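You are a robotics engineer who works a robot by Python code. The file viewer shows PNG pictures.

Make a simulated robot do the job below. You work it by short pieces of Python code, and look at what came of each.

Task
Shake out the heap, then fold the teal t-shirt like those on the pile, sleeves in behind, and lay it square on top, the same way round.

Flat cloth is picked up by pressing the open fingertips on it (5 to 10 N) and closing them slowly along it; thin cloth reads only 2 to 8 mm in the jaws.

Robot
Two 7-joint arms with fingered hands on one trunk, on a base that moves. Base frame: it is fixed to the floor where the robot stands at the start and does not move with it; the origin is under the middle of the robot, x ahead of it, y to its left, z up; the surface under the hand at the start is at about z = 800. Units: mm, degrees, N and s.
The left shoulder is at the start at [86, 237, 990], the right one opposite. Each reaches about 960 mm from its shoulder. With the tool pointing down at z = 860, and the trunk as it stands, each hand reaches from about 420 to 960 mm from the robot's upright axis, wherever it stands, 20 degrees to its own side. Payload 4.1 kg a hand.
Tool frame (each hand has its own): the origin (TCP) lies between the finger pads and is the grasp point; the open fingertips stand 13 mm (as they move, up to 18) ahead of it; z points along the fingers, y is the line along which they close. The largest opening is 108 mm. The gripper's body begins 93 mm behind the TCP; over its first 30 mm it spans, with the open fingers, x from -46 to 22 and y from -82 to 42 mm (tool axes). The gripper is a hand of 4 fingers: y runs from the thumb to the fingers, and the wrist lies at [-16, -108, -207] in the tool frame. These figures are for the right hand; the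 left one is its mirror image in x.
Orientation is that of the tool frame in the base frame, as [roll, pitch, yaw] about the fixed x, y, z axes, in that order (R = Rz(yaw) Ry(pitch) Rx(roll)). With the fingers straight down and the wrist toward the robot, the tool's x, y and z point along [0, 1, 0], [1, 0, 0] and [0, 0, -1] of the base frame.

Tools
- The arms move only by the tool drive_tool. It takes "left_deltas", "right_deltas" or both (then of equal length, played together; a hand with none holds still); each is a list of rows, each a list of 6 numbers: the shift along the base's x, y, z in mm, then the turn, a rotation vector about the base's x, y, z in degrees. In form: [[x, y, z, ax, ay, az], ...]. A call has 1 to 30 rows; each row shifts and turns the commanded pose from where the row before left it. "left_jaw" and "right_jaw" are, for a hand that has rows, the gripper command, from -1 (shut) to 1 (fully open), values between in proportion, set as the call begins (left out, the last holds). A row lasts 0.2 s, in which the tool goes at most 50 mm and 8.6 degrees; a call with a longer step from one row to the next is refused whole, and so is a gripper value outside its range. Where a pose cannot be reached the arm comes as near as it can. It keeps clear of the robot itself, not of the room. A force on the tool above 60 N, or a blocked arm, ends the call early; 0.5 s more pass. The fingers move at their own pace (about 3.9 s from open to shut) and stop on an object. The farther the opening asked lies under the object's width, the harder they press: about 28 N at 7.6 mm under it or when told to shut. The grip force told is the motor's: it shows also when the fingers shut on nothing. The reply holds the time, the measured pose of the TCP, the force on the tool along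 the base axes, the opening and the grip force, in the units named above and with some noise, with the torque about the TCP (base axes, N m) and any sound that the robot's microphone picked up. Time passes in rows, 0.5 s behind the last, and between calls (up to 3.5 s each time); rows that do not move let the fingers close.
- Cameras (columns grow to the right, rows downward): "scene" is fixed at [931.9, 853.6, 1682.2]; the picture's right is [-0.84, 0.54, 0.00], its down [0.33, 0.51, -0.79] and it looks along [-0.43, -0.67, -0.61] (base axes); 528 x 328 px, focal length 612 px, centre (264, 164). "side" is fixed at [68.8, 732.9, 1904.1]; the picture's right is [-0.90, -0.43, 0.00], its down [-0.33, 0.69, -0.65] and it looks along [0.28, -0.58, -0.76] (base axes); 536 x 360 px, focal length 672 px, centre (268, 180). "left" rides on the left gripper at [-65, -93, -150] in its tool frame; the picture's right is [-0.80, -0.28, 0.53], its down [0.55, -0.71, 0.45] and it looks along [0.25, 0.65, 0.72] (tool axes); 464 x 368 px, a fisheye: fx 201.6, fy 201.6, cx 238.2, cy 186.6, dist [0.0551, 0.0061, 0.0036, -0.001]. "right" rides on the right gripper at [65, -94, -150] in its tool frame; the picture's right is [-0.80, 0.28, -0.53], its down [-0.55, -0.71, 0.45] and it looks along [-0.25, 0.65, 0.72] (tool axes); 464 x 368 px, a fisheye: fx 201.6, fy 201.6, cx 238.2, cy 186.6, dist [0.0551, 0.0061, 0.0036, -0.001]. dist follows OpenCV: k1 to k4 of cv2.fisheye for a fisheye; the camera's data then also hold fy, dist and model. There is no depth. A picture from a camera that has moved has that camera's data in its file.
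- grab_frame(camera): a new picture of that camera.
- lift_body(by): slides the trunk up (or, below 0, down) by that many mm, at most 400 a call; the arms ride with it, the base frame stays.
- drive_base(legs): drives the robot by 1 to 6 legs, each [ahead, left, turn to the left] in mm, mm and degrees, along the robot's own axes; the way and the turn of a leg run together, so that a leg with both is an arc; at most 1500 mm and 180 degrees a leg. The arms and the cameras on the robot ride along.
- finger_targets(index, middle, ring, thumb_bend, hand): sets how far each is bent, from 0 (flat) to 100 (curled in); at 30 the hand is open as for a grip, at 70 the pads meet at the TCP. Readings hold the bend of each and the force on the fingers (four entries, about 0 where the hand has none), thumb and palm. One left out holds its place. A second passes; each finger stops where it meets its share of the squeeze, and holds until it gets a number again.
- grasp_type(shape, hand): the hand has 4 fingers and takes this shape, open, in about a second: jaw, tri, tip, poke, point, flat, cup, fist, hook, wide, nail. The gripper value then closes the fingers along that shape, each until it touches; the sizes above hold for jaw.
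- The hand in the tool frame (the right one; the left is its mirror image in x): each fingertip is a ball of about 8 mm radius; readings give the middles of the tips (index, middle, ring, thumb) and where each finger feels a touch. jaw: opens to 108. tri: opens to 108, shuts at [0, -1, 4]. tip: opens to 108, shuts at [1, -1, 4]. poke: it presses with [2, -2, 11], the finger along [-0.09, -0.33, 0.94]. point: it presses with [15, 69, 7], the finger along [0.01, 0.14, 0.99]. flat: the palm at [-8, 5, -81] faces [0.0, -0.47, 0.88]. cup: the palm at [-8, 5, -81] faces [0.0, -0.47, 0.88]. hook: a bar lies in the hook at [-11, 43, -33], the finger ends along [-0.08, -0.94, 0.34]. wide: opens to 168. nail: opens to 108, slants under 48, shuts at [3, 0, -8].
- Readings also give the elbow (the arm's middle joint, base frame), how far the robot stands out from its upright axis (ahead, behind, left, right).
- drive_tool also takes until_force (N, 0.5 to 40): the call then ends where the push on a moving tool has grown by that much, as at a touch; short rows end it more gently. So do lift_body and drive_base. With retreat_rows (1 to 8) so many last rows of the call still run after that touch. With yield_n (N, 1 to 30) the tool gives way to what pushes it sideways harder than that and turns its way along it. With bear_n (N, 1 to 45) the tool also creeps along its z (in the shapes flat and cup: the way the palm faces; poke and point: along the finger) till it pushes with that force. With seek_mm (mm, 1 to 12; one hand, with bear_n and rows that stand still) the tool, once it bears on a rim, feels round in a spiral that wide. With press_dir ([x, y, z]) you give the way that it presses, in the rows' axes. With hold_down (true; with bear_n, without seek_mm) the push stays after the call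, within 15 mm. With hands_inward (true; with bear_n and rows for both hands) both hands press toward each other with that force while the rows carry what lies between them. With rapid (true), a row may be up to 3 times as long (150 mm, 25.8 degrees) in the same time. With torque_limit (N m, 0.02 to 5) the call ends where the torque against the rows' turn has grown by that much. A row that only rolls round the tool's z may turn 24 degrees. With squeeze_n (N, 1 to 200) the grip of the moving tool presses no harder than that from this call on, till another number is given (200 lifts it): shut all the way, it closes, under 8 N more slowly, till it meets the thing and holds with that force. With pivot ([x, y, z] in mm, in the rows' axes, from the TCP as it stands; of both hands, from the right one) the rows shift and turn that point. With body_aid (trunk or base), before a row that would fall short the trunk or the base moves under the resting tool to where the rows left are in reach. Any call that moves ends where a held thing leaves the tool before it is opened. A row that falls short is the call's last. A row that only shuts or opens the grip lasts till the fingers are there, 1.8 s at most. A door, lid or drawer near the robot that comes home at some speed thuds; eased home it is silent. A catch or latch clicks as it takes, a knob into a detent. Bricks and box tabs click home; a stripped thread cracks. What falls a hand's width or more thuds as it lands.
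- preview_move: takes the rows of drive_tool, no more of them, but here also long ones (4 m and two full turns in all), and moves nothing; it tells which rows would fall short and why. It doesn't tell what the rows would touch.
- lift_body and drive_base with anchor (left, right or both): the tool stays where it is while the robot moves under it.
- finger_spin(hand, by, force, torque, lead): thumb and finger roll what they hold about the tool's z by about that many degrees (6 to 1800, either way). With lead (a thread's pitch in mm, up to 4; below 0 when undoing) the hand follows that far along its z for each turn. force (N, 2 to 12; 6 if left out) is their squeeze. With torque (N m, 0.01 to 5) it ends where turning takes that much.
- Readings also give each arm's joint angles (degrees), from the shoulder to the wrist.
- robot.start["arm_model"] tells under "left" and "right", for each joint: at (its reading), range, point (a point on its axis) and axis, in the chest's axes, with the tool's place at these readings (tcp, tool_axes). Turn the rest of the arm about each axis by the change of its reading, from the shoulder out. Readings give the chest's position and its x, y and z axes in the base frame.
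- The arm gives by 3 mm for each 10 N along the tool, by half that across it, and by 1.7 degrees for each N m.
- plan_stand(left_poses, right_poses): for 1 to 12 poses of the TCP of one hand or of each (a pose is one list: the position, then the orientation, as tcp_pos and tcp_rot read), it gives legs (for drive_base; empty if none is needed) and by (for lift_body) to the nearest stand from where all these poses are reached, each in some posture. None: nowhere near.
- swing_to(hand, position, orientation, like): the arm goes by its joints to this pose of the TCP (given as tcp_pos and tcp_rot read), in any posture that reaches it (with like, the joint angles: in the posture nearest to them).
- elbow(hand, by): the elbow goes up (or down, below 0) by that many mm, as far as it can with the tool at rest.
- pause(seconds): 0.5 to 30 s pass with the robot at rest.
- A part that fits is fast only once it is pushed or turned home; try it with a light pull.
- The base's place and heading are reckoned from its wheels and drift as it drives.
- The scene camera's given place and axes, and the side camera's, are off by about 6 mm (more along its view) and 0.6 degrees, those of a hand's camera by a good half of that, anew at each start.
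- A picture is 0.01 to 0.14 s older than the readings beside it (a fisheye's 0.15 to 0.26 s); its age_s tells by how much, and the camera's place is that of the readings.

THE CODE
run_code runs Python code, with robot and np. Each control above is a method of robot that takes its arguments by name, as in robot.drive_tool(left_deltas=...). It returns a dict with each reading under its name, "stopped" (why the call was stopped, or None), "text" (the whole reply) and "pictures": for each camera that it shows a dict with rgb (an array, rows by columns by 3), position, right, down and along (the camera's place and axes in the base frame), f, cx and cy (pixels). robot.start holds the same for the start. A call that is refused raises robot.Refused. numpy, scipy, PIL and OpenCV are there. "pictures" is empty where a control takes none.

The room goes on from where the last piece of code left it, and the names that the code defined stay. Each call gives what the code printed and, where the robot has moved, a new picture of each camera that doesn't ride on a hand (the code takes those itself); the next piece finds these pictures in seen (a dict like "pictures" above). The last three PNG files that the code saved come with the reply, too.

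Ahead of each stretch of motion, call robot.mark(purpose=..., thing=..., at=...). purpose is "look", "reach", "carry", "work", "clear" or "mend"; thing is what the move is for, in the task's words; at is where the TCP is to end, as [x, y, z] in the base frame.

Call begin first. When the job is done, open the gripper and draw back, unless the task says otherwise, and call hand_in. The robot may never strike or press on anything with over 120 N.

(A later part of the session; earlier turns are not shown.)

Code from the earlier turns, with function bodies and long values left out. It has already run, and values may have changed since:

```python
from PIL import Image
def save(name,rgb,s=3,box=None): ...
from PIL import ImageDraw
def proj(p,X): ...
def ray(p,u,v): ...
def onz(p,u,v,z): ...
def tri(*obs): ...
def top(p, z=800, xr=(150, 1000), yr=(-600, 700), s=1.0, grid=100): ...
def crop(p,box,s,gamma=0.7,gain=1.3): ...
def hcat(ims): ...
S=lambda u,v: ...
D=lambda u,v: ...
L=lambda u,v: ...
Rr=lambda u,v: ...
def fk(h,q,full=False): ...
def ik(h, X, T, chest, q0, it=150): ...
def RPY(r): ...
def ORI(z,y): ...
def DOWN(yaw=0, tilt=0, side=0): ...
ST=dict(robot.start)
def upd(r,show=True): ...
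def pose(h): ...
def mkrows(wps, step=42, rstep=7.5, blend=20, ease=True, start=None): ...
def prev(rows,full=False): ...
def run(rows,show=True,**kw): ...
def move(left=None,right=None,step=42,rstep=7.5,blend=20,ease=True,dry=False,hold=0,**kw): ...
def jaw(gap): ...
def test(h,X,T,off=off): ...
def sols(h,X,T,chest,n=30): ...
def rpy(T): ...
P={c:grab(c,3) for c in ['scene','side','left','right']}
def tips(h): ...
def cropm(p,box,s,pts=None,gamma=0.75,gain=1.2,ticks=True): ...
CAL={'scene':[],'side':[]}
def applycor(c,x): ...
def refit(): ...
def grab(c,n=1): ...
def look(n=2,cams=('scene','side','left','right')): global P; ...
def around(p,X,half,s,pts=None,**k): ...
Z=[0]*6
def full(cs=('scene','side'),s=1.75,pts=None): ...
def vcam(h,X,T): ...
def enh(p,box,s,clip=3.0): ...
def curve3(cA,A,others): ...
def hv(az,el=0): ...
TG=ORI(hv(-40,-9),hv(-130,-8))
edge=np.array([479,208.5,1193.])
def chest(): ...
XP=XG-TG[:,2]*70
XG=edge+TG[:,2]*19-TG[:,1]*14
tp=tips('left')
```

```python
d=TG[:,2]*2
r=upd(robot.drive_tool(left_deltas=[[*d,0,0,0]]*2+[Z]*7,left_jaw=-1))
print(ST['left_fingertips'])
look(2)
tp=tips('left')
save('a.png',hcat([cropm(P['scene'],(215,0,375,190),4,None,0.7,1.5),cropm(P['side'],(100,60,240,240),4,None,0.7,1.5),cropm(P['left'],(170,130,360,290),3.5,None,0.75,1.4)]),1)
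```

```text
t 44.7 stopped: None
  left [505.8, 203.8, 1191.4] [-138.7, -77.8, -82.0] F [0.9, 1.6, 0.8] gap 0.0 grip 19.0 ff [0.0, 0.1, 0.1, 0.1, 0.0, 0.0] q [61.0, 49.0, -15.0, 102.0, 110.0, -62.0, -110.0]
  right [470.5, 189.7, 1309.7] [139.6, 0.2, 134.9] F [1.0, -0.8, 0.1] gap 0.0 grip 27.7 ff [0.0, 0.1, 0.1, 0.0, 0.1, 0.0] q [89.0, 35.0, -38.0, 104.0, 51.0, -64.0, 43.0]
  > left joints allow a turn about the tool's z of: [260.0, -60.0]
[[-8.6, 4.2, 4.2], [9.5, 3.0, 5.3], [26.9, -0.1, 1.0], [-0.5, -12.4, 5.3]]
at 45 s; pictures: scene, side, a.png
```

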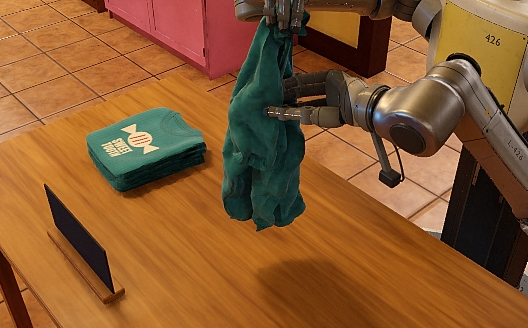

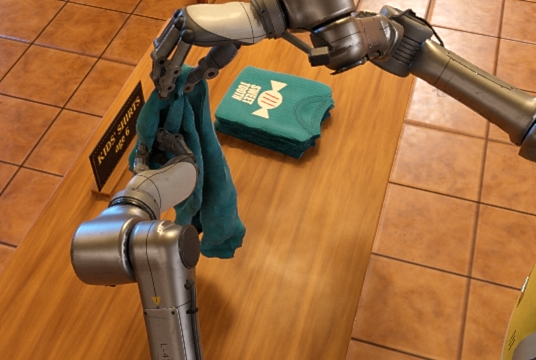

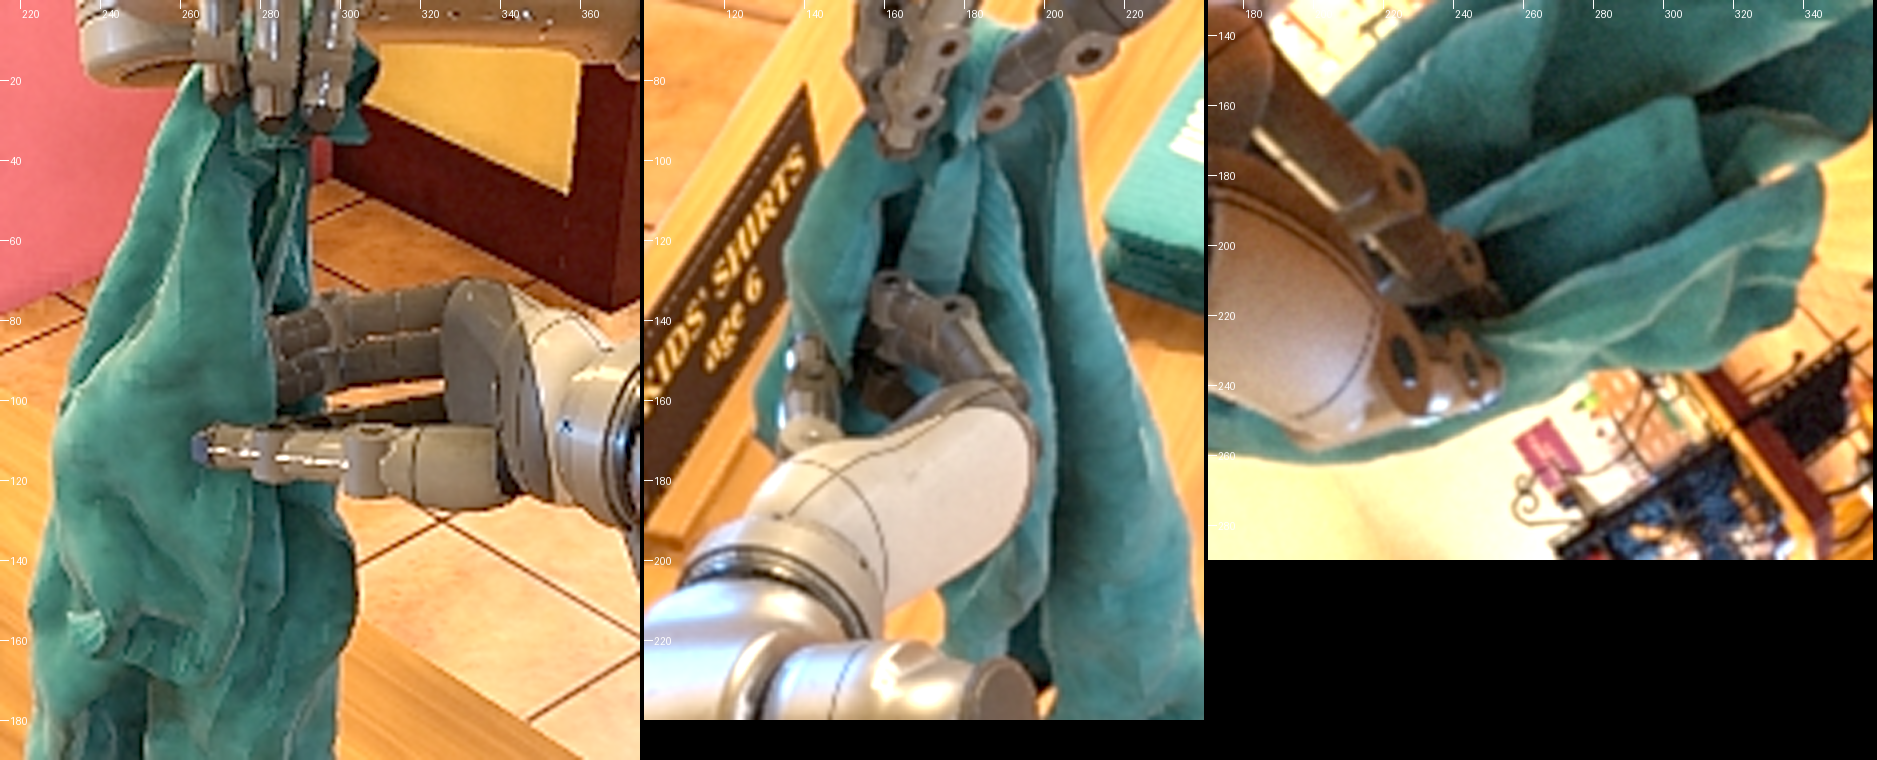

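```python
robot.mark(purpose='work',thing='the t-shirt: shake it out by the shoulder',at=[490,230,1420])
move(left=[([505,245,1285],None)],right=[([465,145,1270],None)],step=35)
TLh=DOWN(-20,40)
w=dict(left=[([505,250,1295],None),([490,230,1420],TLh)],right=[([455,110,1270],None),([400,-60,1180],DOWN(35,45))])
rows=mkrows(w); rows={h:[Z]*3+v for h,v in rows.items()}
r=prev(rows)
if 'every row' in r['text']:
    run(rows,right_jaw=jaw(50))
look(3)
save('a.png',hcat([cropm(P['scene'],(170,0,370,328),3.3,None,0.7,1.5),cropm(P['side'],(80,0,300,340),3.2,None,0.7,1.5)]),1)
save('b.png',full(('left','right'),2),1)
```

```text
t 46.4 stopped: None
  left [505.2, 244.4, 1283.9] [-138.6, -77.6, -82.2] F [0.7, -2.9, -0.8] gap 0.0 grip 27.8 ff [0.0, 0.0, 0.0, 0.1, 0.0, 0.0] q [71.0, 52.0, -11.0, 93.0, 115.0, -70.0, -109.0]
  right [464.4, 145.5, 1270.8] [139.5, 0.3, 135.0] F [1.3, 2.4, 0.6] gap 0.0 grip 28.2 ff [0.0, 0.0, 0.1, 0.0, 0.0, 0.0] q [82.0, 40.0, -36.0, 112.0, 51.0, -63.0, 43.0]
  > left joints allow a turn about the tool's z of: [360.0, -70.0]
  > right joints allow a turn about the tool's z of: [130.0, -200.0]
preview: every row is in reach
left fingertips at the last pose, as now bent (base frame): [[493.0, 220.0, 1419.0], [499.0, 238.0, 1417.0], [503.0, 254.0, 1421.0], [485.0, 231.0, 1411.0]]
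right fingertips at the last pose, as now bent (base frame): [[401.0, -49.0, 1180.0], [411.0, -63.0, 1178.0], [417.0, -82.0, 1180.0], [397.0, -62.0, 1169.0]]
t 52.7 stopped: None
  left [491.2, 229.7, 1420.7] [140.2, -0.3, 70.4] F [0.8, -0.3, 1.6] gap 0.0 grip 27.8 ff [0.1, 0.1, 0.1, 0.1, 0.0, 0.0] q [95.0, 51.0, -30.0, 100.0, 55.0, -81.0, 43.0]
  right [400.1, -61.0, 1178.8] [135.2, -0.3, 124.9] F [0.1, -0.4, -2.2] gap 49.8 grip 0.1 ff [0.0, 0.0, 0.1, 0.0, 0.0, 0.1] q [47.0, 63.0, -17.0, 138.0, 47.0, -58.0, 47.0]
  > left joints allow a turn about the tool's z of: [110.0, -140.0]
  > right joints allow a turn about the tool's z of: [110.0, -220.0]
at 53 s; pictures: scene, side, a.png, b.png
```

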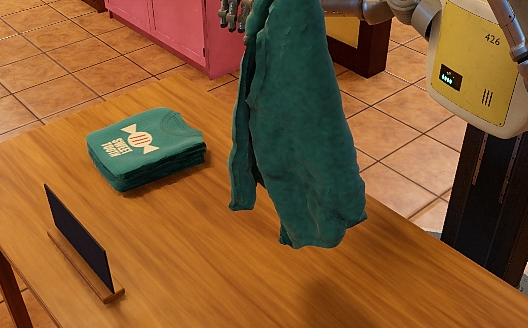

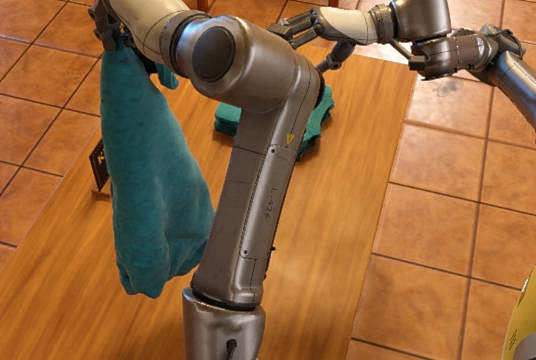

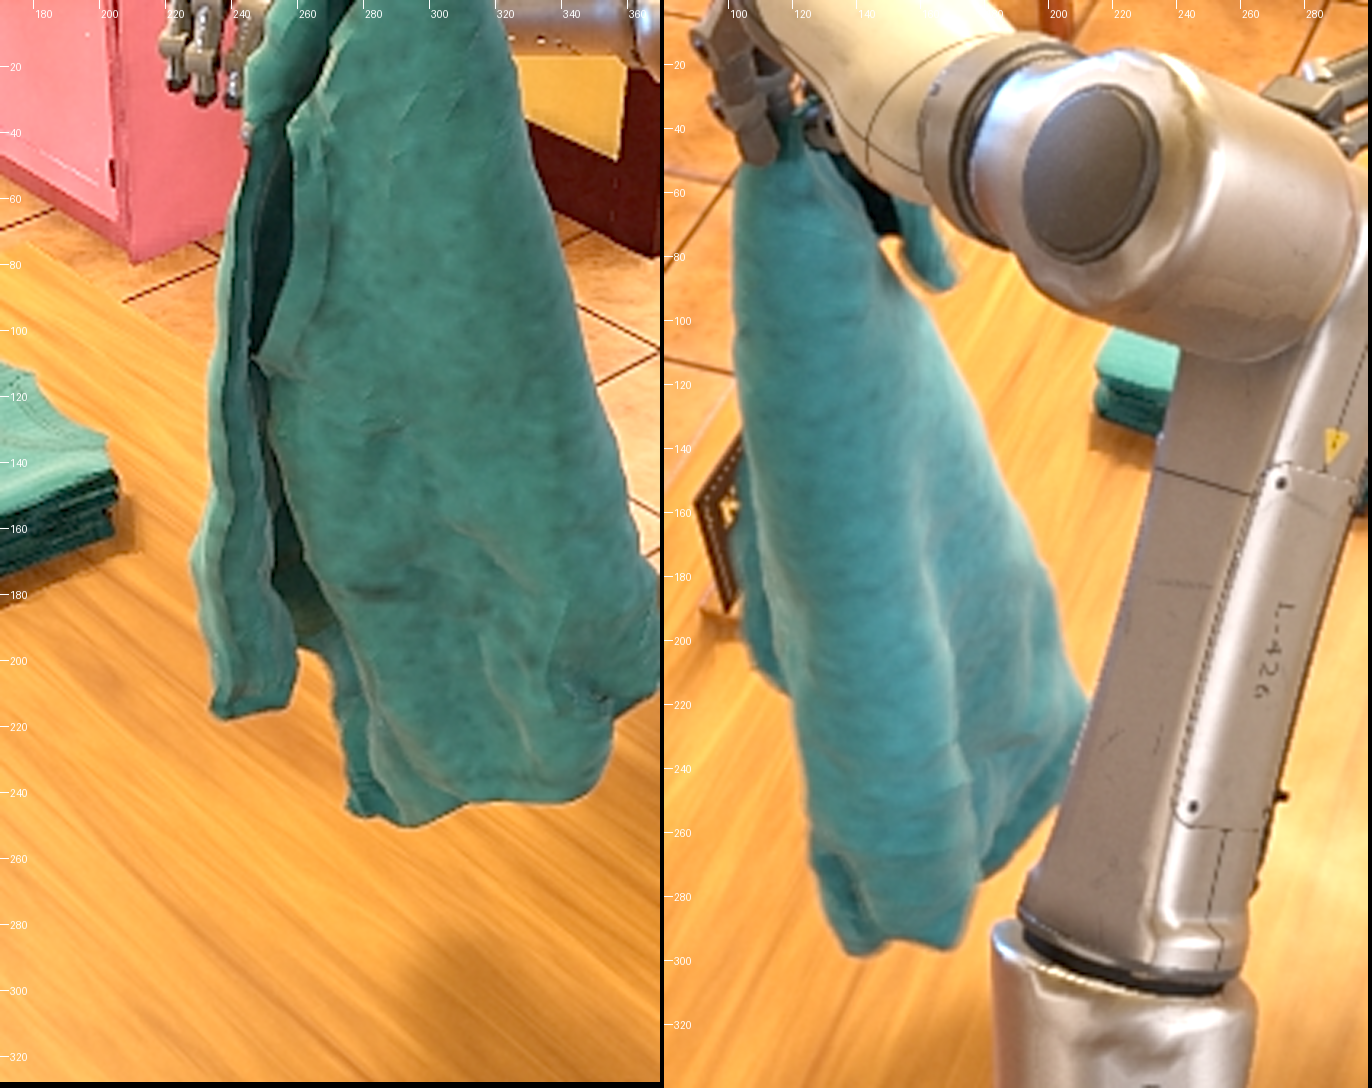

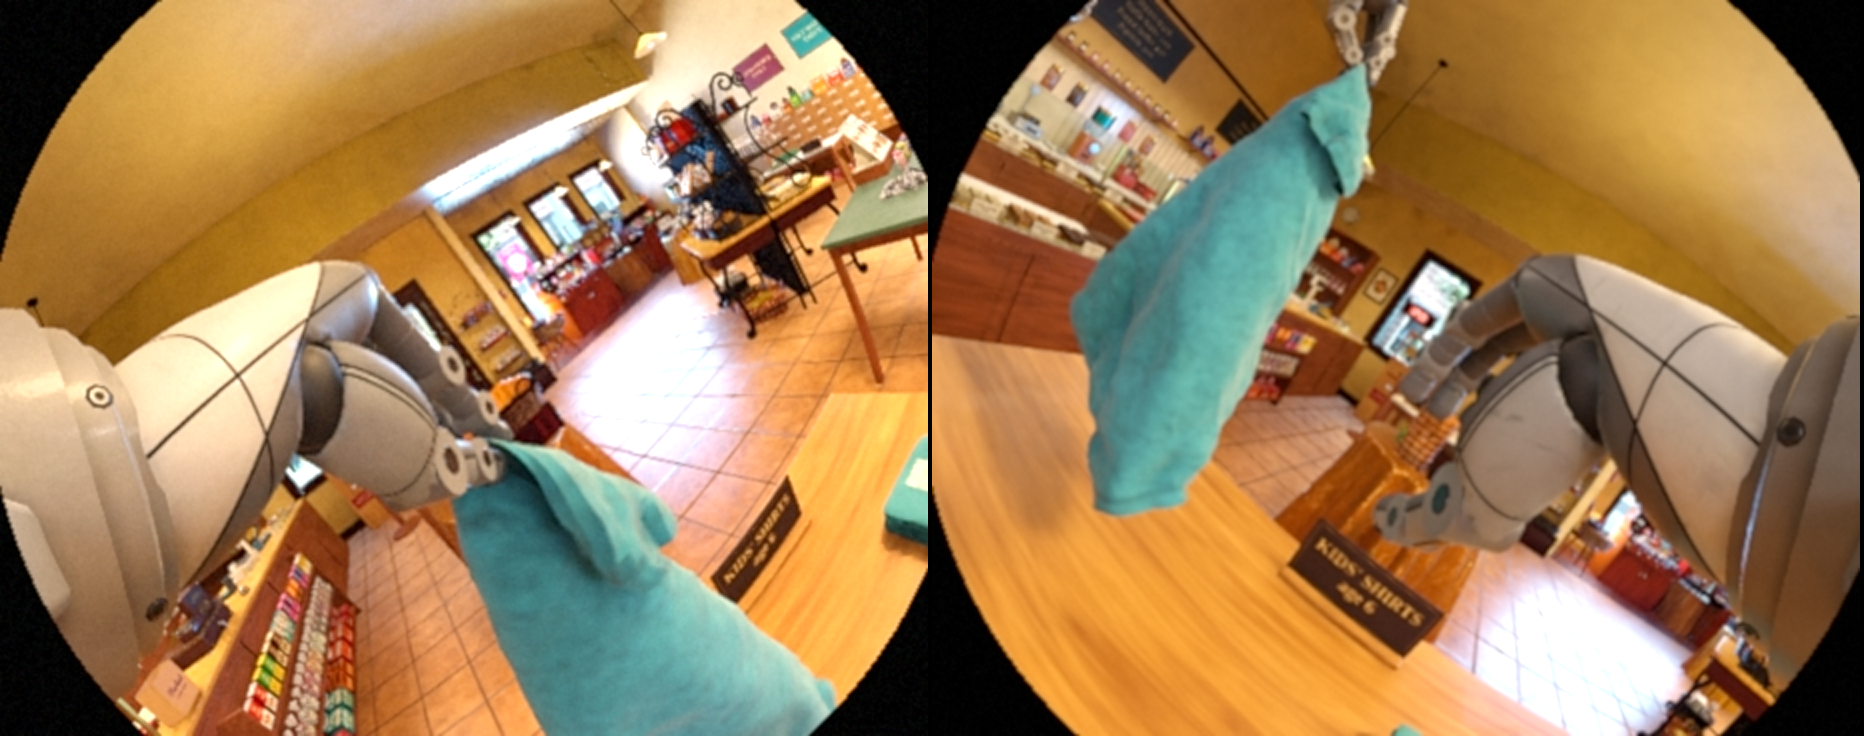

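```python
look(6)
save('a.png',hcat([cropm(P['left'],(200,190,370,330),5.5,None,0.85,1.2),cropm(P['right'],(150,0,260,130),7,None,0.85,1.2)]),1)
save('b.png',hcat([enh(P['left'],(200,190,370,330),5.5),enh(P['right'],(150,0,260,130),7)]),1)
save('c.png',hcat([enh(P['scene'],(220,0,375,260),4.2),enh(P['right'],(60,20,240,270),4.2)]),1)
for h in('left','right'): print(h,pose(h)[0],pose(h)[1].round(2).T)
```

```text
left [ 491.2  229.7 1420.7] [[ 0.34  0.94  0.01]
 [ 0.72 -0.26  0.64]
 [ 0.6  -0.21 -0.77]]
right [ 400.1  -61.  1178.8] [[-0.57  0.82  0.01]
 [ 0.58  0.4   0.7 ]
 [ 0.58  0.41 -0.71]]
at 57 s; pictures: a.png, b.png, c.png
```

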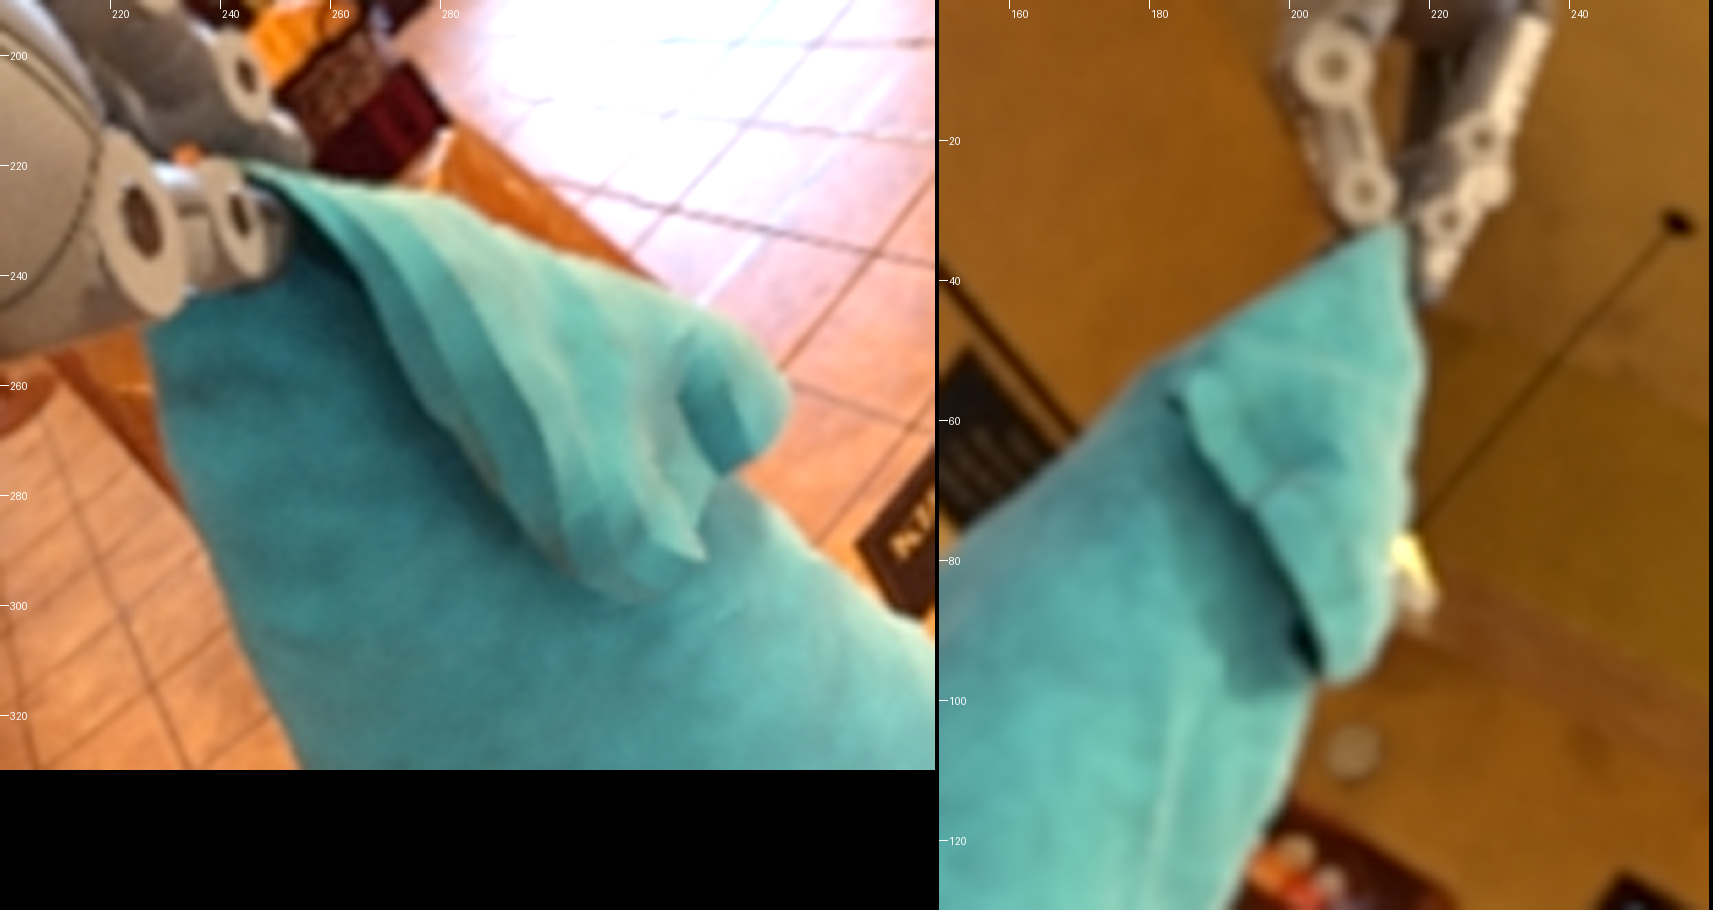

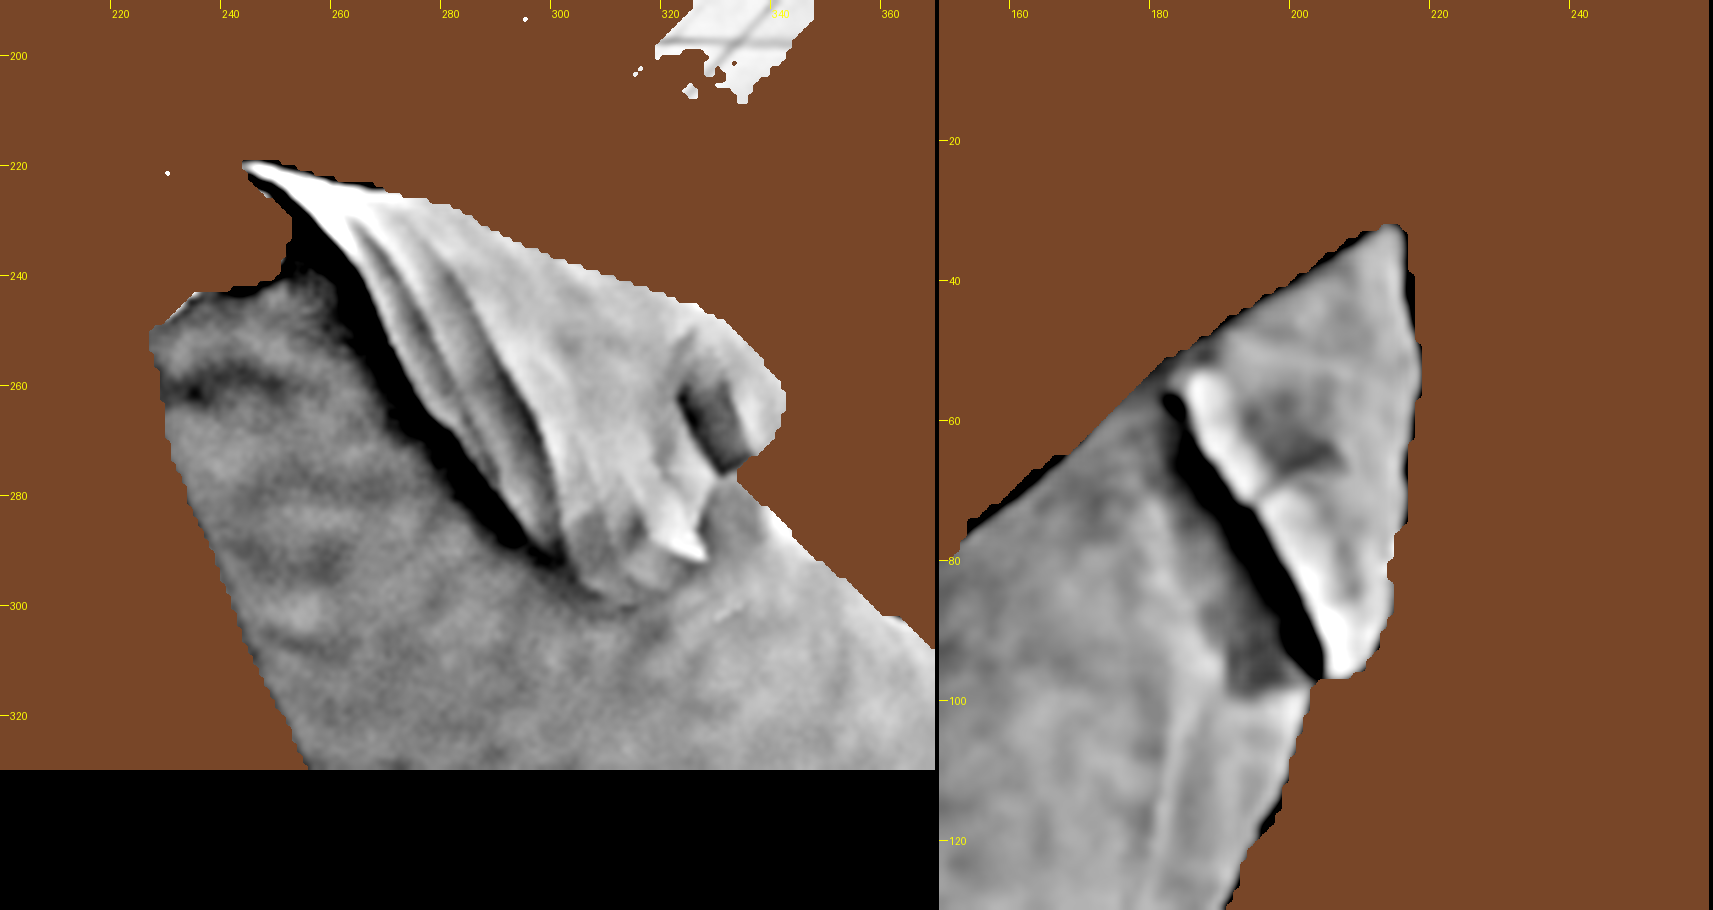

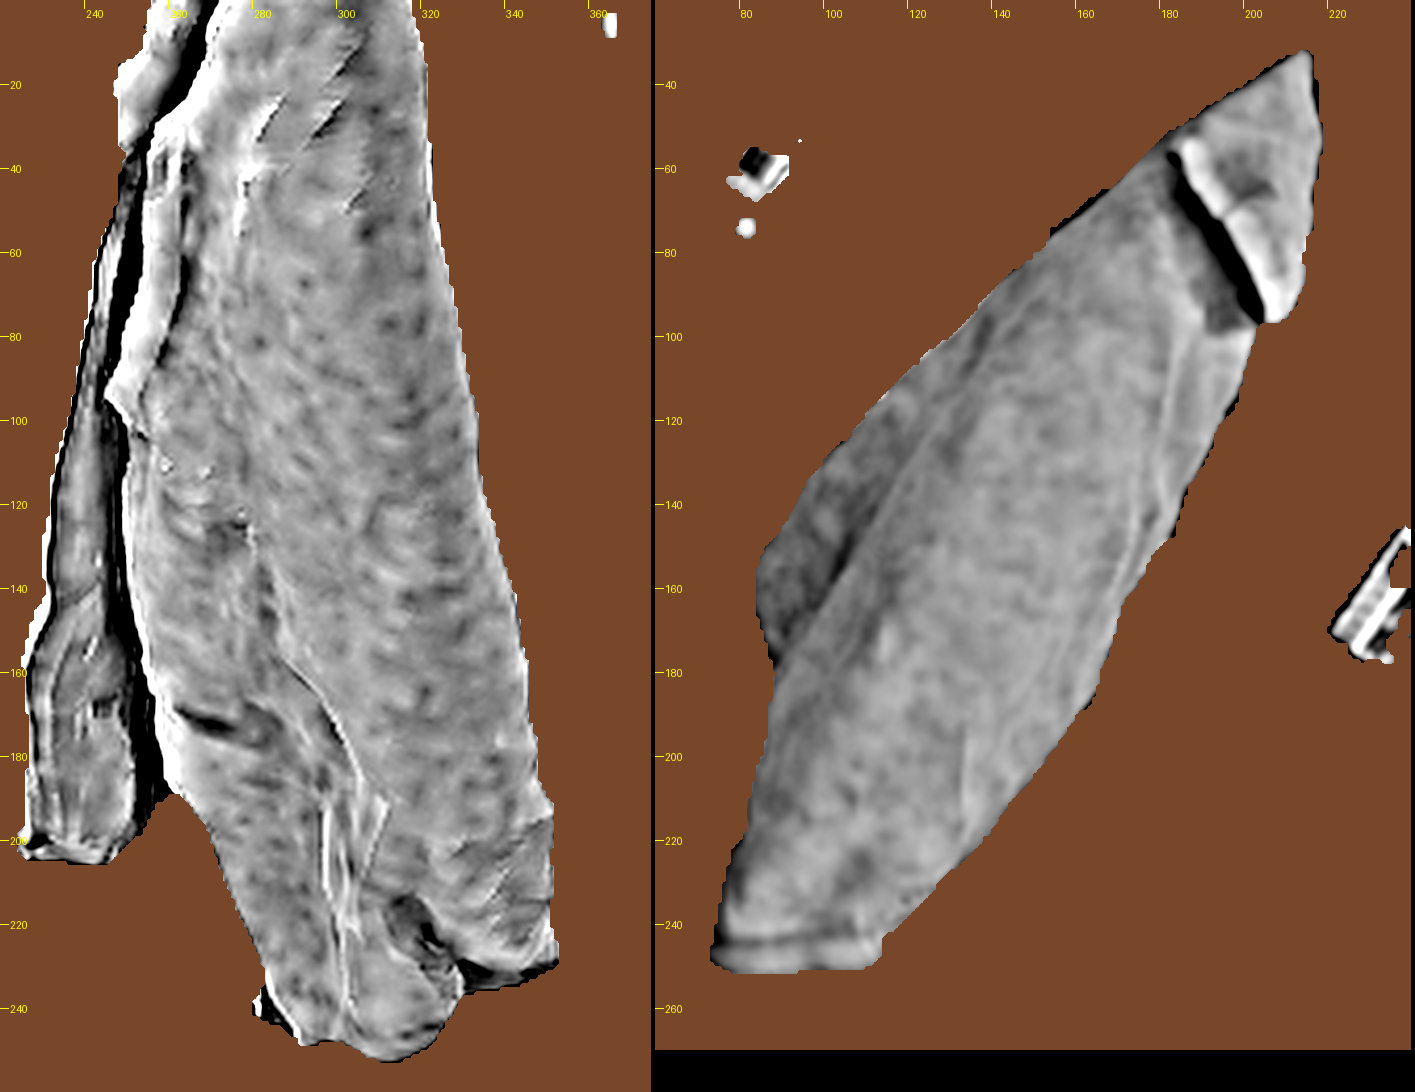

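```python
print(tri((P['right'],207,96),(P['left'],339,270)))
print(tri((P['right'],194,72),(P['left'],328,291)))
print(tri((P['right'],185,55),(P['left'],308,298)))
print(tri((P['right'],207,96),(P['left'],342,262),(P['scene'],247,22)))
E=curve3('left',[(255,221),(268,224),(282,228),(296,234),(312,241),(327,247),(341,259)],{'right':[(215,32),(218,52),(216,70),(214,88),(209,96)]})
pts=np.vstack([E,pose('left')[0]])
save('a.png',hcat([cropm(P['scene'],(200,0,370,260),4,pts,0.7,1.5),cropm(P['side'],(70,0,240,300),3.5,pts,0.7,1.5)]),1)
```

```text
(array([ 503.2,  163.9, 1301. ]), [array([-5.4,  0.3]), array([-0. , -8.3])])
(array([ 467.9,  195.4, 1323.2]), [array([-5.3, -0.1]), array([-0.1, -9.7])])
(array([ 450.3,  219.4, 1344.7]), [array([-2. , -0.1]), array([-0.1, -4.2])])
(array([ 507.2,  155.3, 1304.9]), [array([-0.1,  1.3]), array([-1.3, -8.3]), array([6., 4.])])
(255, 221) [ 507.  214. 1411.] [np.float64(0.0)]
(268, 224) [ 508.  205. 1399.] [np.float64(0.1)]
(282, 228) [ 509.  196. 1385.] [np.float64(0.0)]
(296, 234) [ 515.  186. 1365.] [np.float64(0.1)]
(312, 241) [ 523.  173. 1338.] [np.float64(0.1)]
(327, 247) [ 517.  163. 1320.] [np.float64(0.1)]
(341, 259) [ 504.  160. 1302.] [np.float64(5.7)]
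at 57 s; pictures: a.png
```

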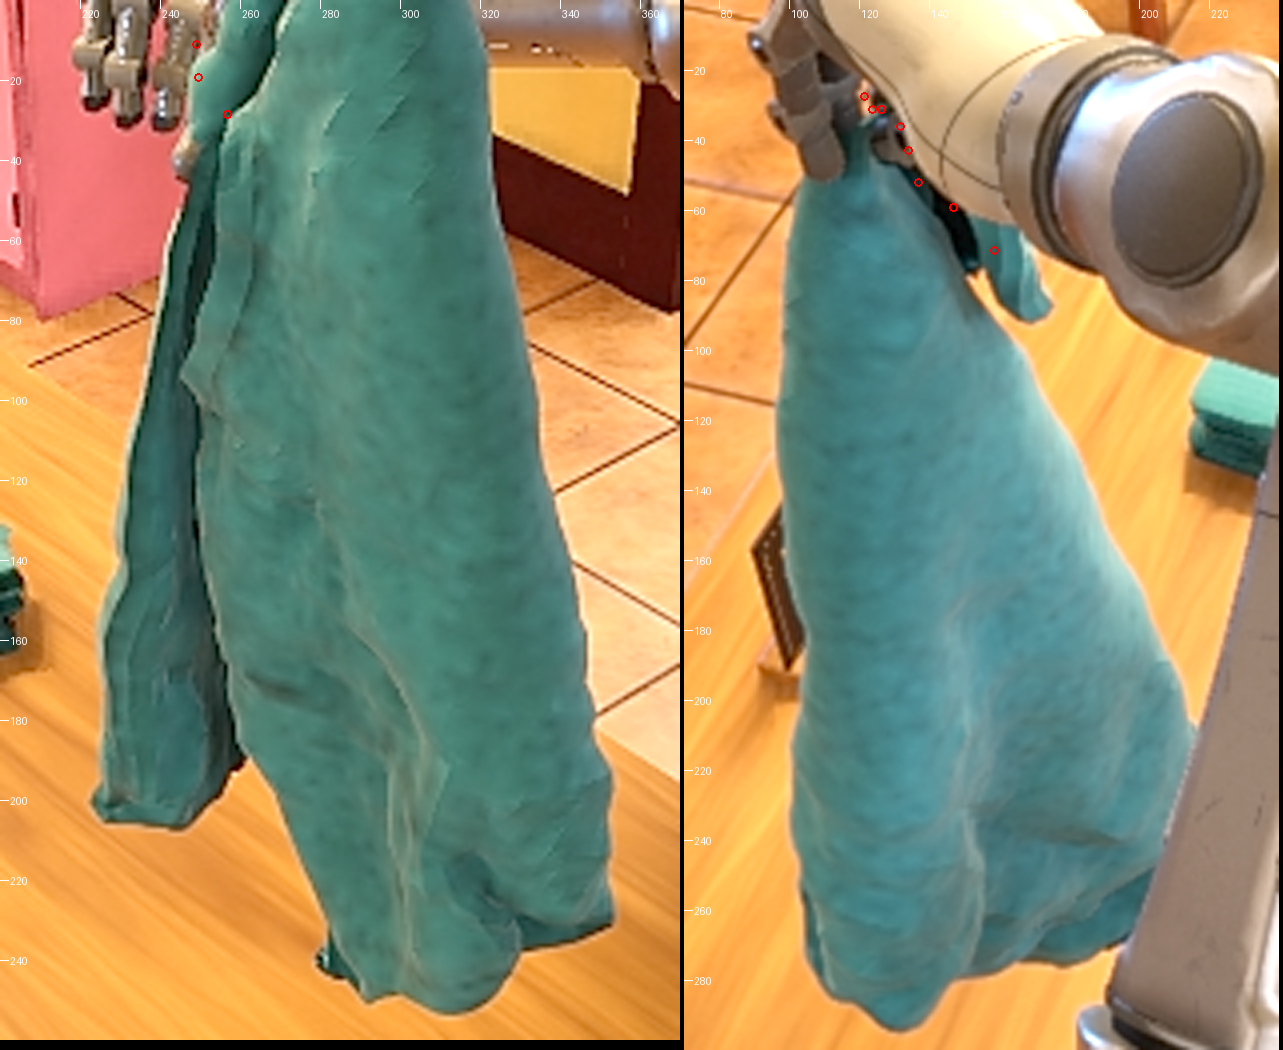

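```python
look(6)
COLS=[(255,0,0),(255,255,0),(0,0,255),(255,0,255),(255,255,255),(255,140,0),(0,0,0)]
def epi(src,uvs,views,tr=(60,500),pts=None,gain=1.25):
    ims=[]
    for c,box,s in views:
        im=Image.fromarray(cropm(P[c],box,s,pts,0.8,gain)); d=ImageDraw.Draw(im)
        for k,uv in enumerate(uvs):
            if c==src:
                u,v=(np.array(uv)-box[:2])*s; d.ellipse([u-5,v-5,u+5,v+5],outline=COLS[k],width=2)
            else:
                X=P[src]['position']+np.linspace(*tr,60)[:,None]*ray(P[src],*uv)
                d.line([tuple(a) for a in (proj(P[c],X)-box[:2])*s],fill=COLS[k],width=1)
        ims.append(np.array(im))
    return ims
ims=epi('left',[(328,291),(341,262),(331,276),(308,298),(282,228),(280,266)],[('left',(210,195,360,320),5),('right',(150,0,250,125),6),('side',(90,10,190,110),6),('scene',(225,0,310,70),7)],pts=tips('left'))
save('a.png',hcat(ims[:2]),1);save('b.png',hcat(ims[2:]),1)
```

```text
at 58 s; pictures: a.png, b.png
```

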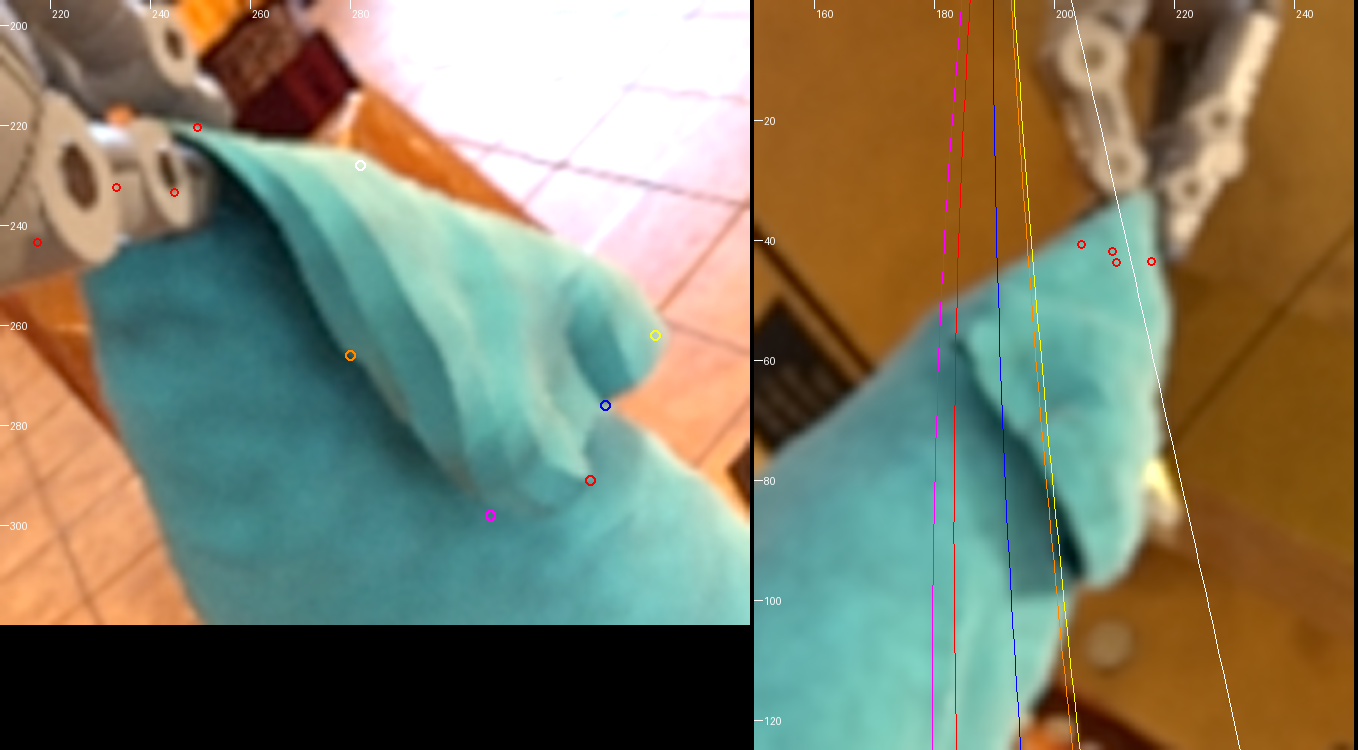

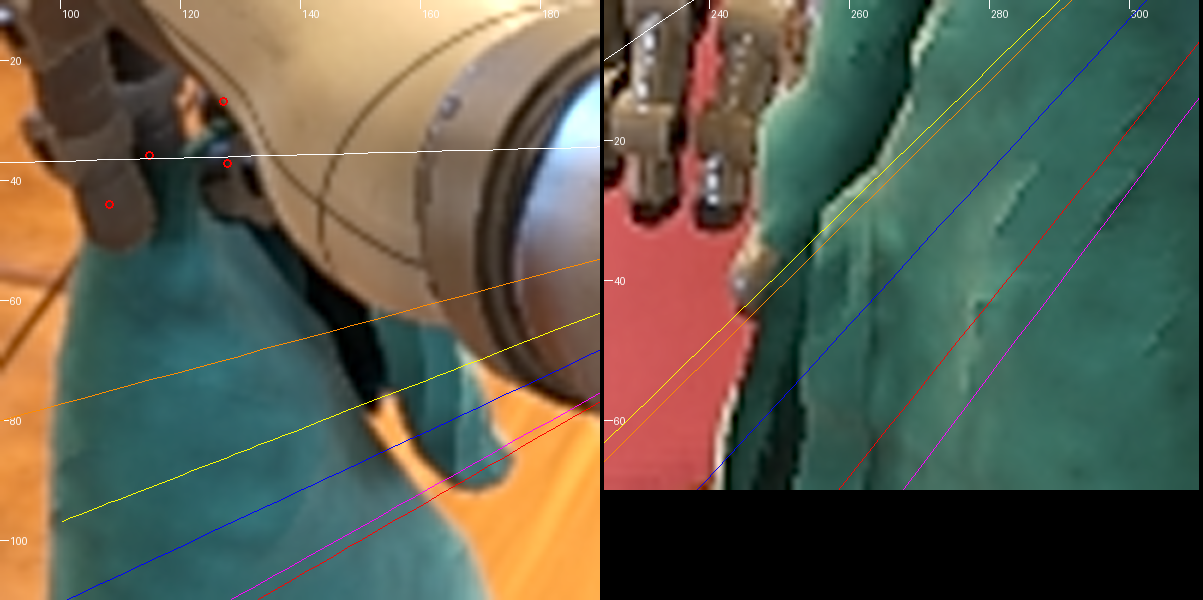

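```python
robot.mark(purpose='work',thing='the t-shirt: turn its shoulder toward the right hand',at=[480,240,1400])
w=dict(left=[([480,240,1400],DOWN(-80,15))],right=[([440,10,1290],DOWN(40,45))])
rows=mkrows(w,step=30,rstep=5)
r=prev(rows)
if 'every row' in r['text']:
    run(rows)
    upd(robot.pause(seconds=1.5),False)
    look(5)
    save('a.png',hcat([cropm(P['scene'],(170,0,370,300),3.3,None,0.7,1.5),cropm(P['side'],(70,0,290,320),3.2,None,0.7,1.5)]),1)
    save('b.png',full(('left','right'),2),1)
    save('c.png',hcat([around(P['right'],[480,230,1330],75,6,None,gamma=0.85),around(P['left'],[480,230,1330],85,5.3,None,gamma=0.85)]),1)
```

```text
preview: every row is in reach
left fingertips at the last pose, as now bent (base frame): [[471.0, 234.0, 1396.0], [491.0, 241.0, 1395.0], [505.0, 251.0, 1401.0], [477.0, 248.0, 1395.0]]
right fingertips at the last pose, as now bent (base frame): [[454.0, 32.0, 1311.0], [466.0, 19.0, 1312.0], [475.0, 4.0, 1314.0], [426.0, -6.0, 1266.0]]
t 61.5 stopped: None
  left [480.5, 241.4, 1401.3] [165.4, 0.2, 10.1] F [0.0, 0.4, -0.9] gap 0.0 grip 27.9 ff [0.0, 0.0, 0.0, 0.1, 0.0, 0.0] q [119.0, 35.0, -16.0, 24.0, 91.0, -111.0, -38.0]
  right [440.4, 9.4, 1291.1] [135.0, 0.2, 129.9] F [1.0, -0.5, 0.9] gap 49.8 grip 0.2 ff [0.1, 0.1, 0.0, 0.1, 0.0, 0.0] q [72.0, 56.0, -25.0, 123.0, 57.0, -62.0, 42.0]
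  > left joints allow a turn about the tool's z of: [0.0, -140.0]
  > right joints allow a turn about the tool's z of: [120.0, -210.0]
at 63 s; pictures: scene, side, a.png, b.png, c.png
```

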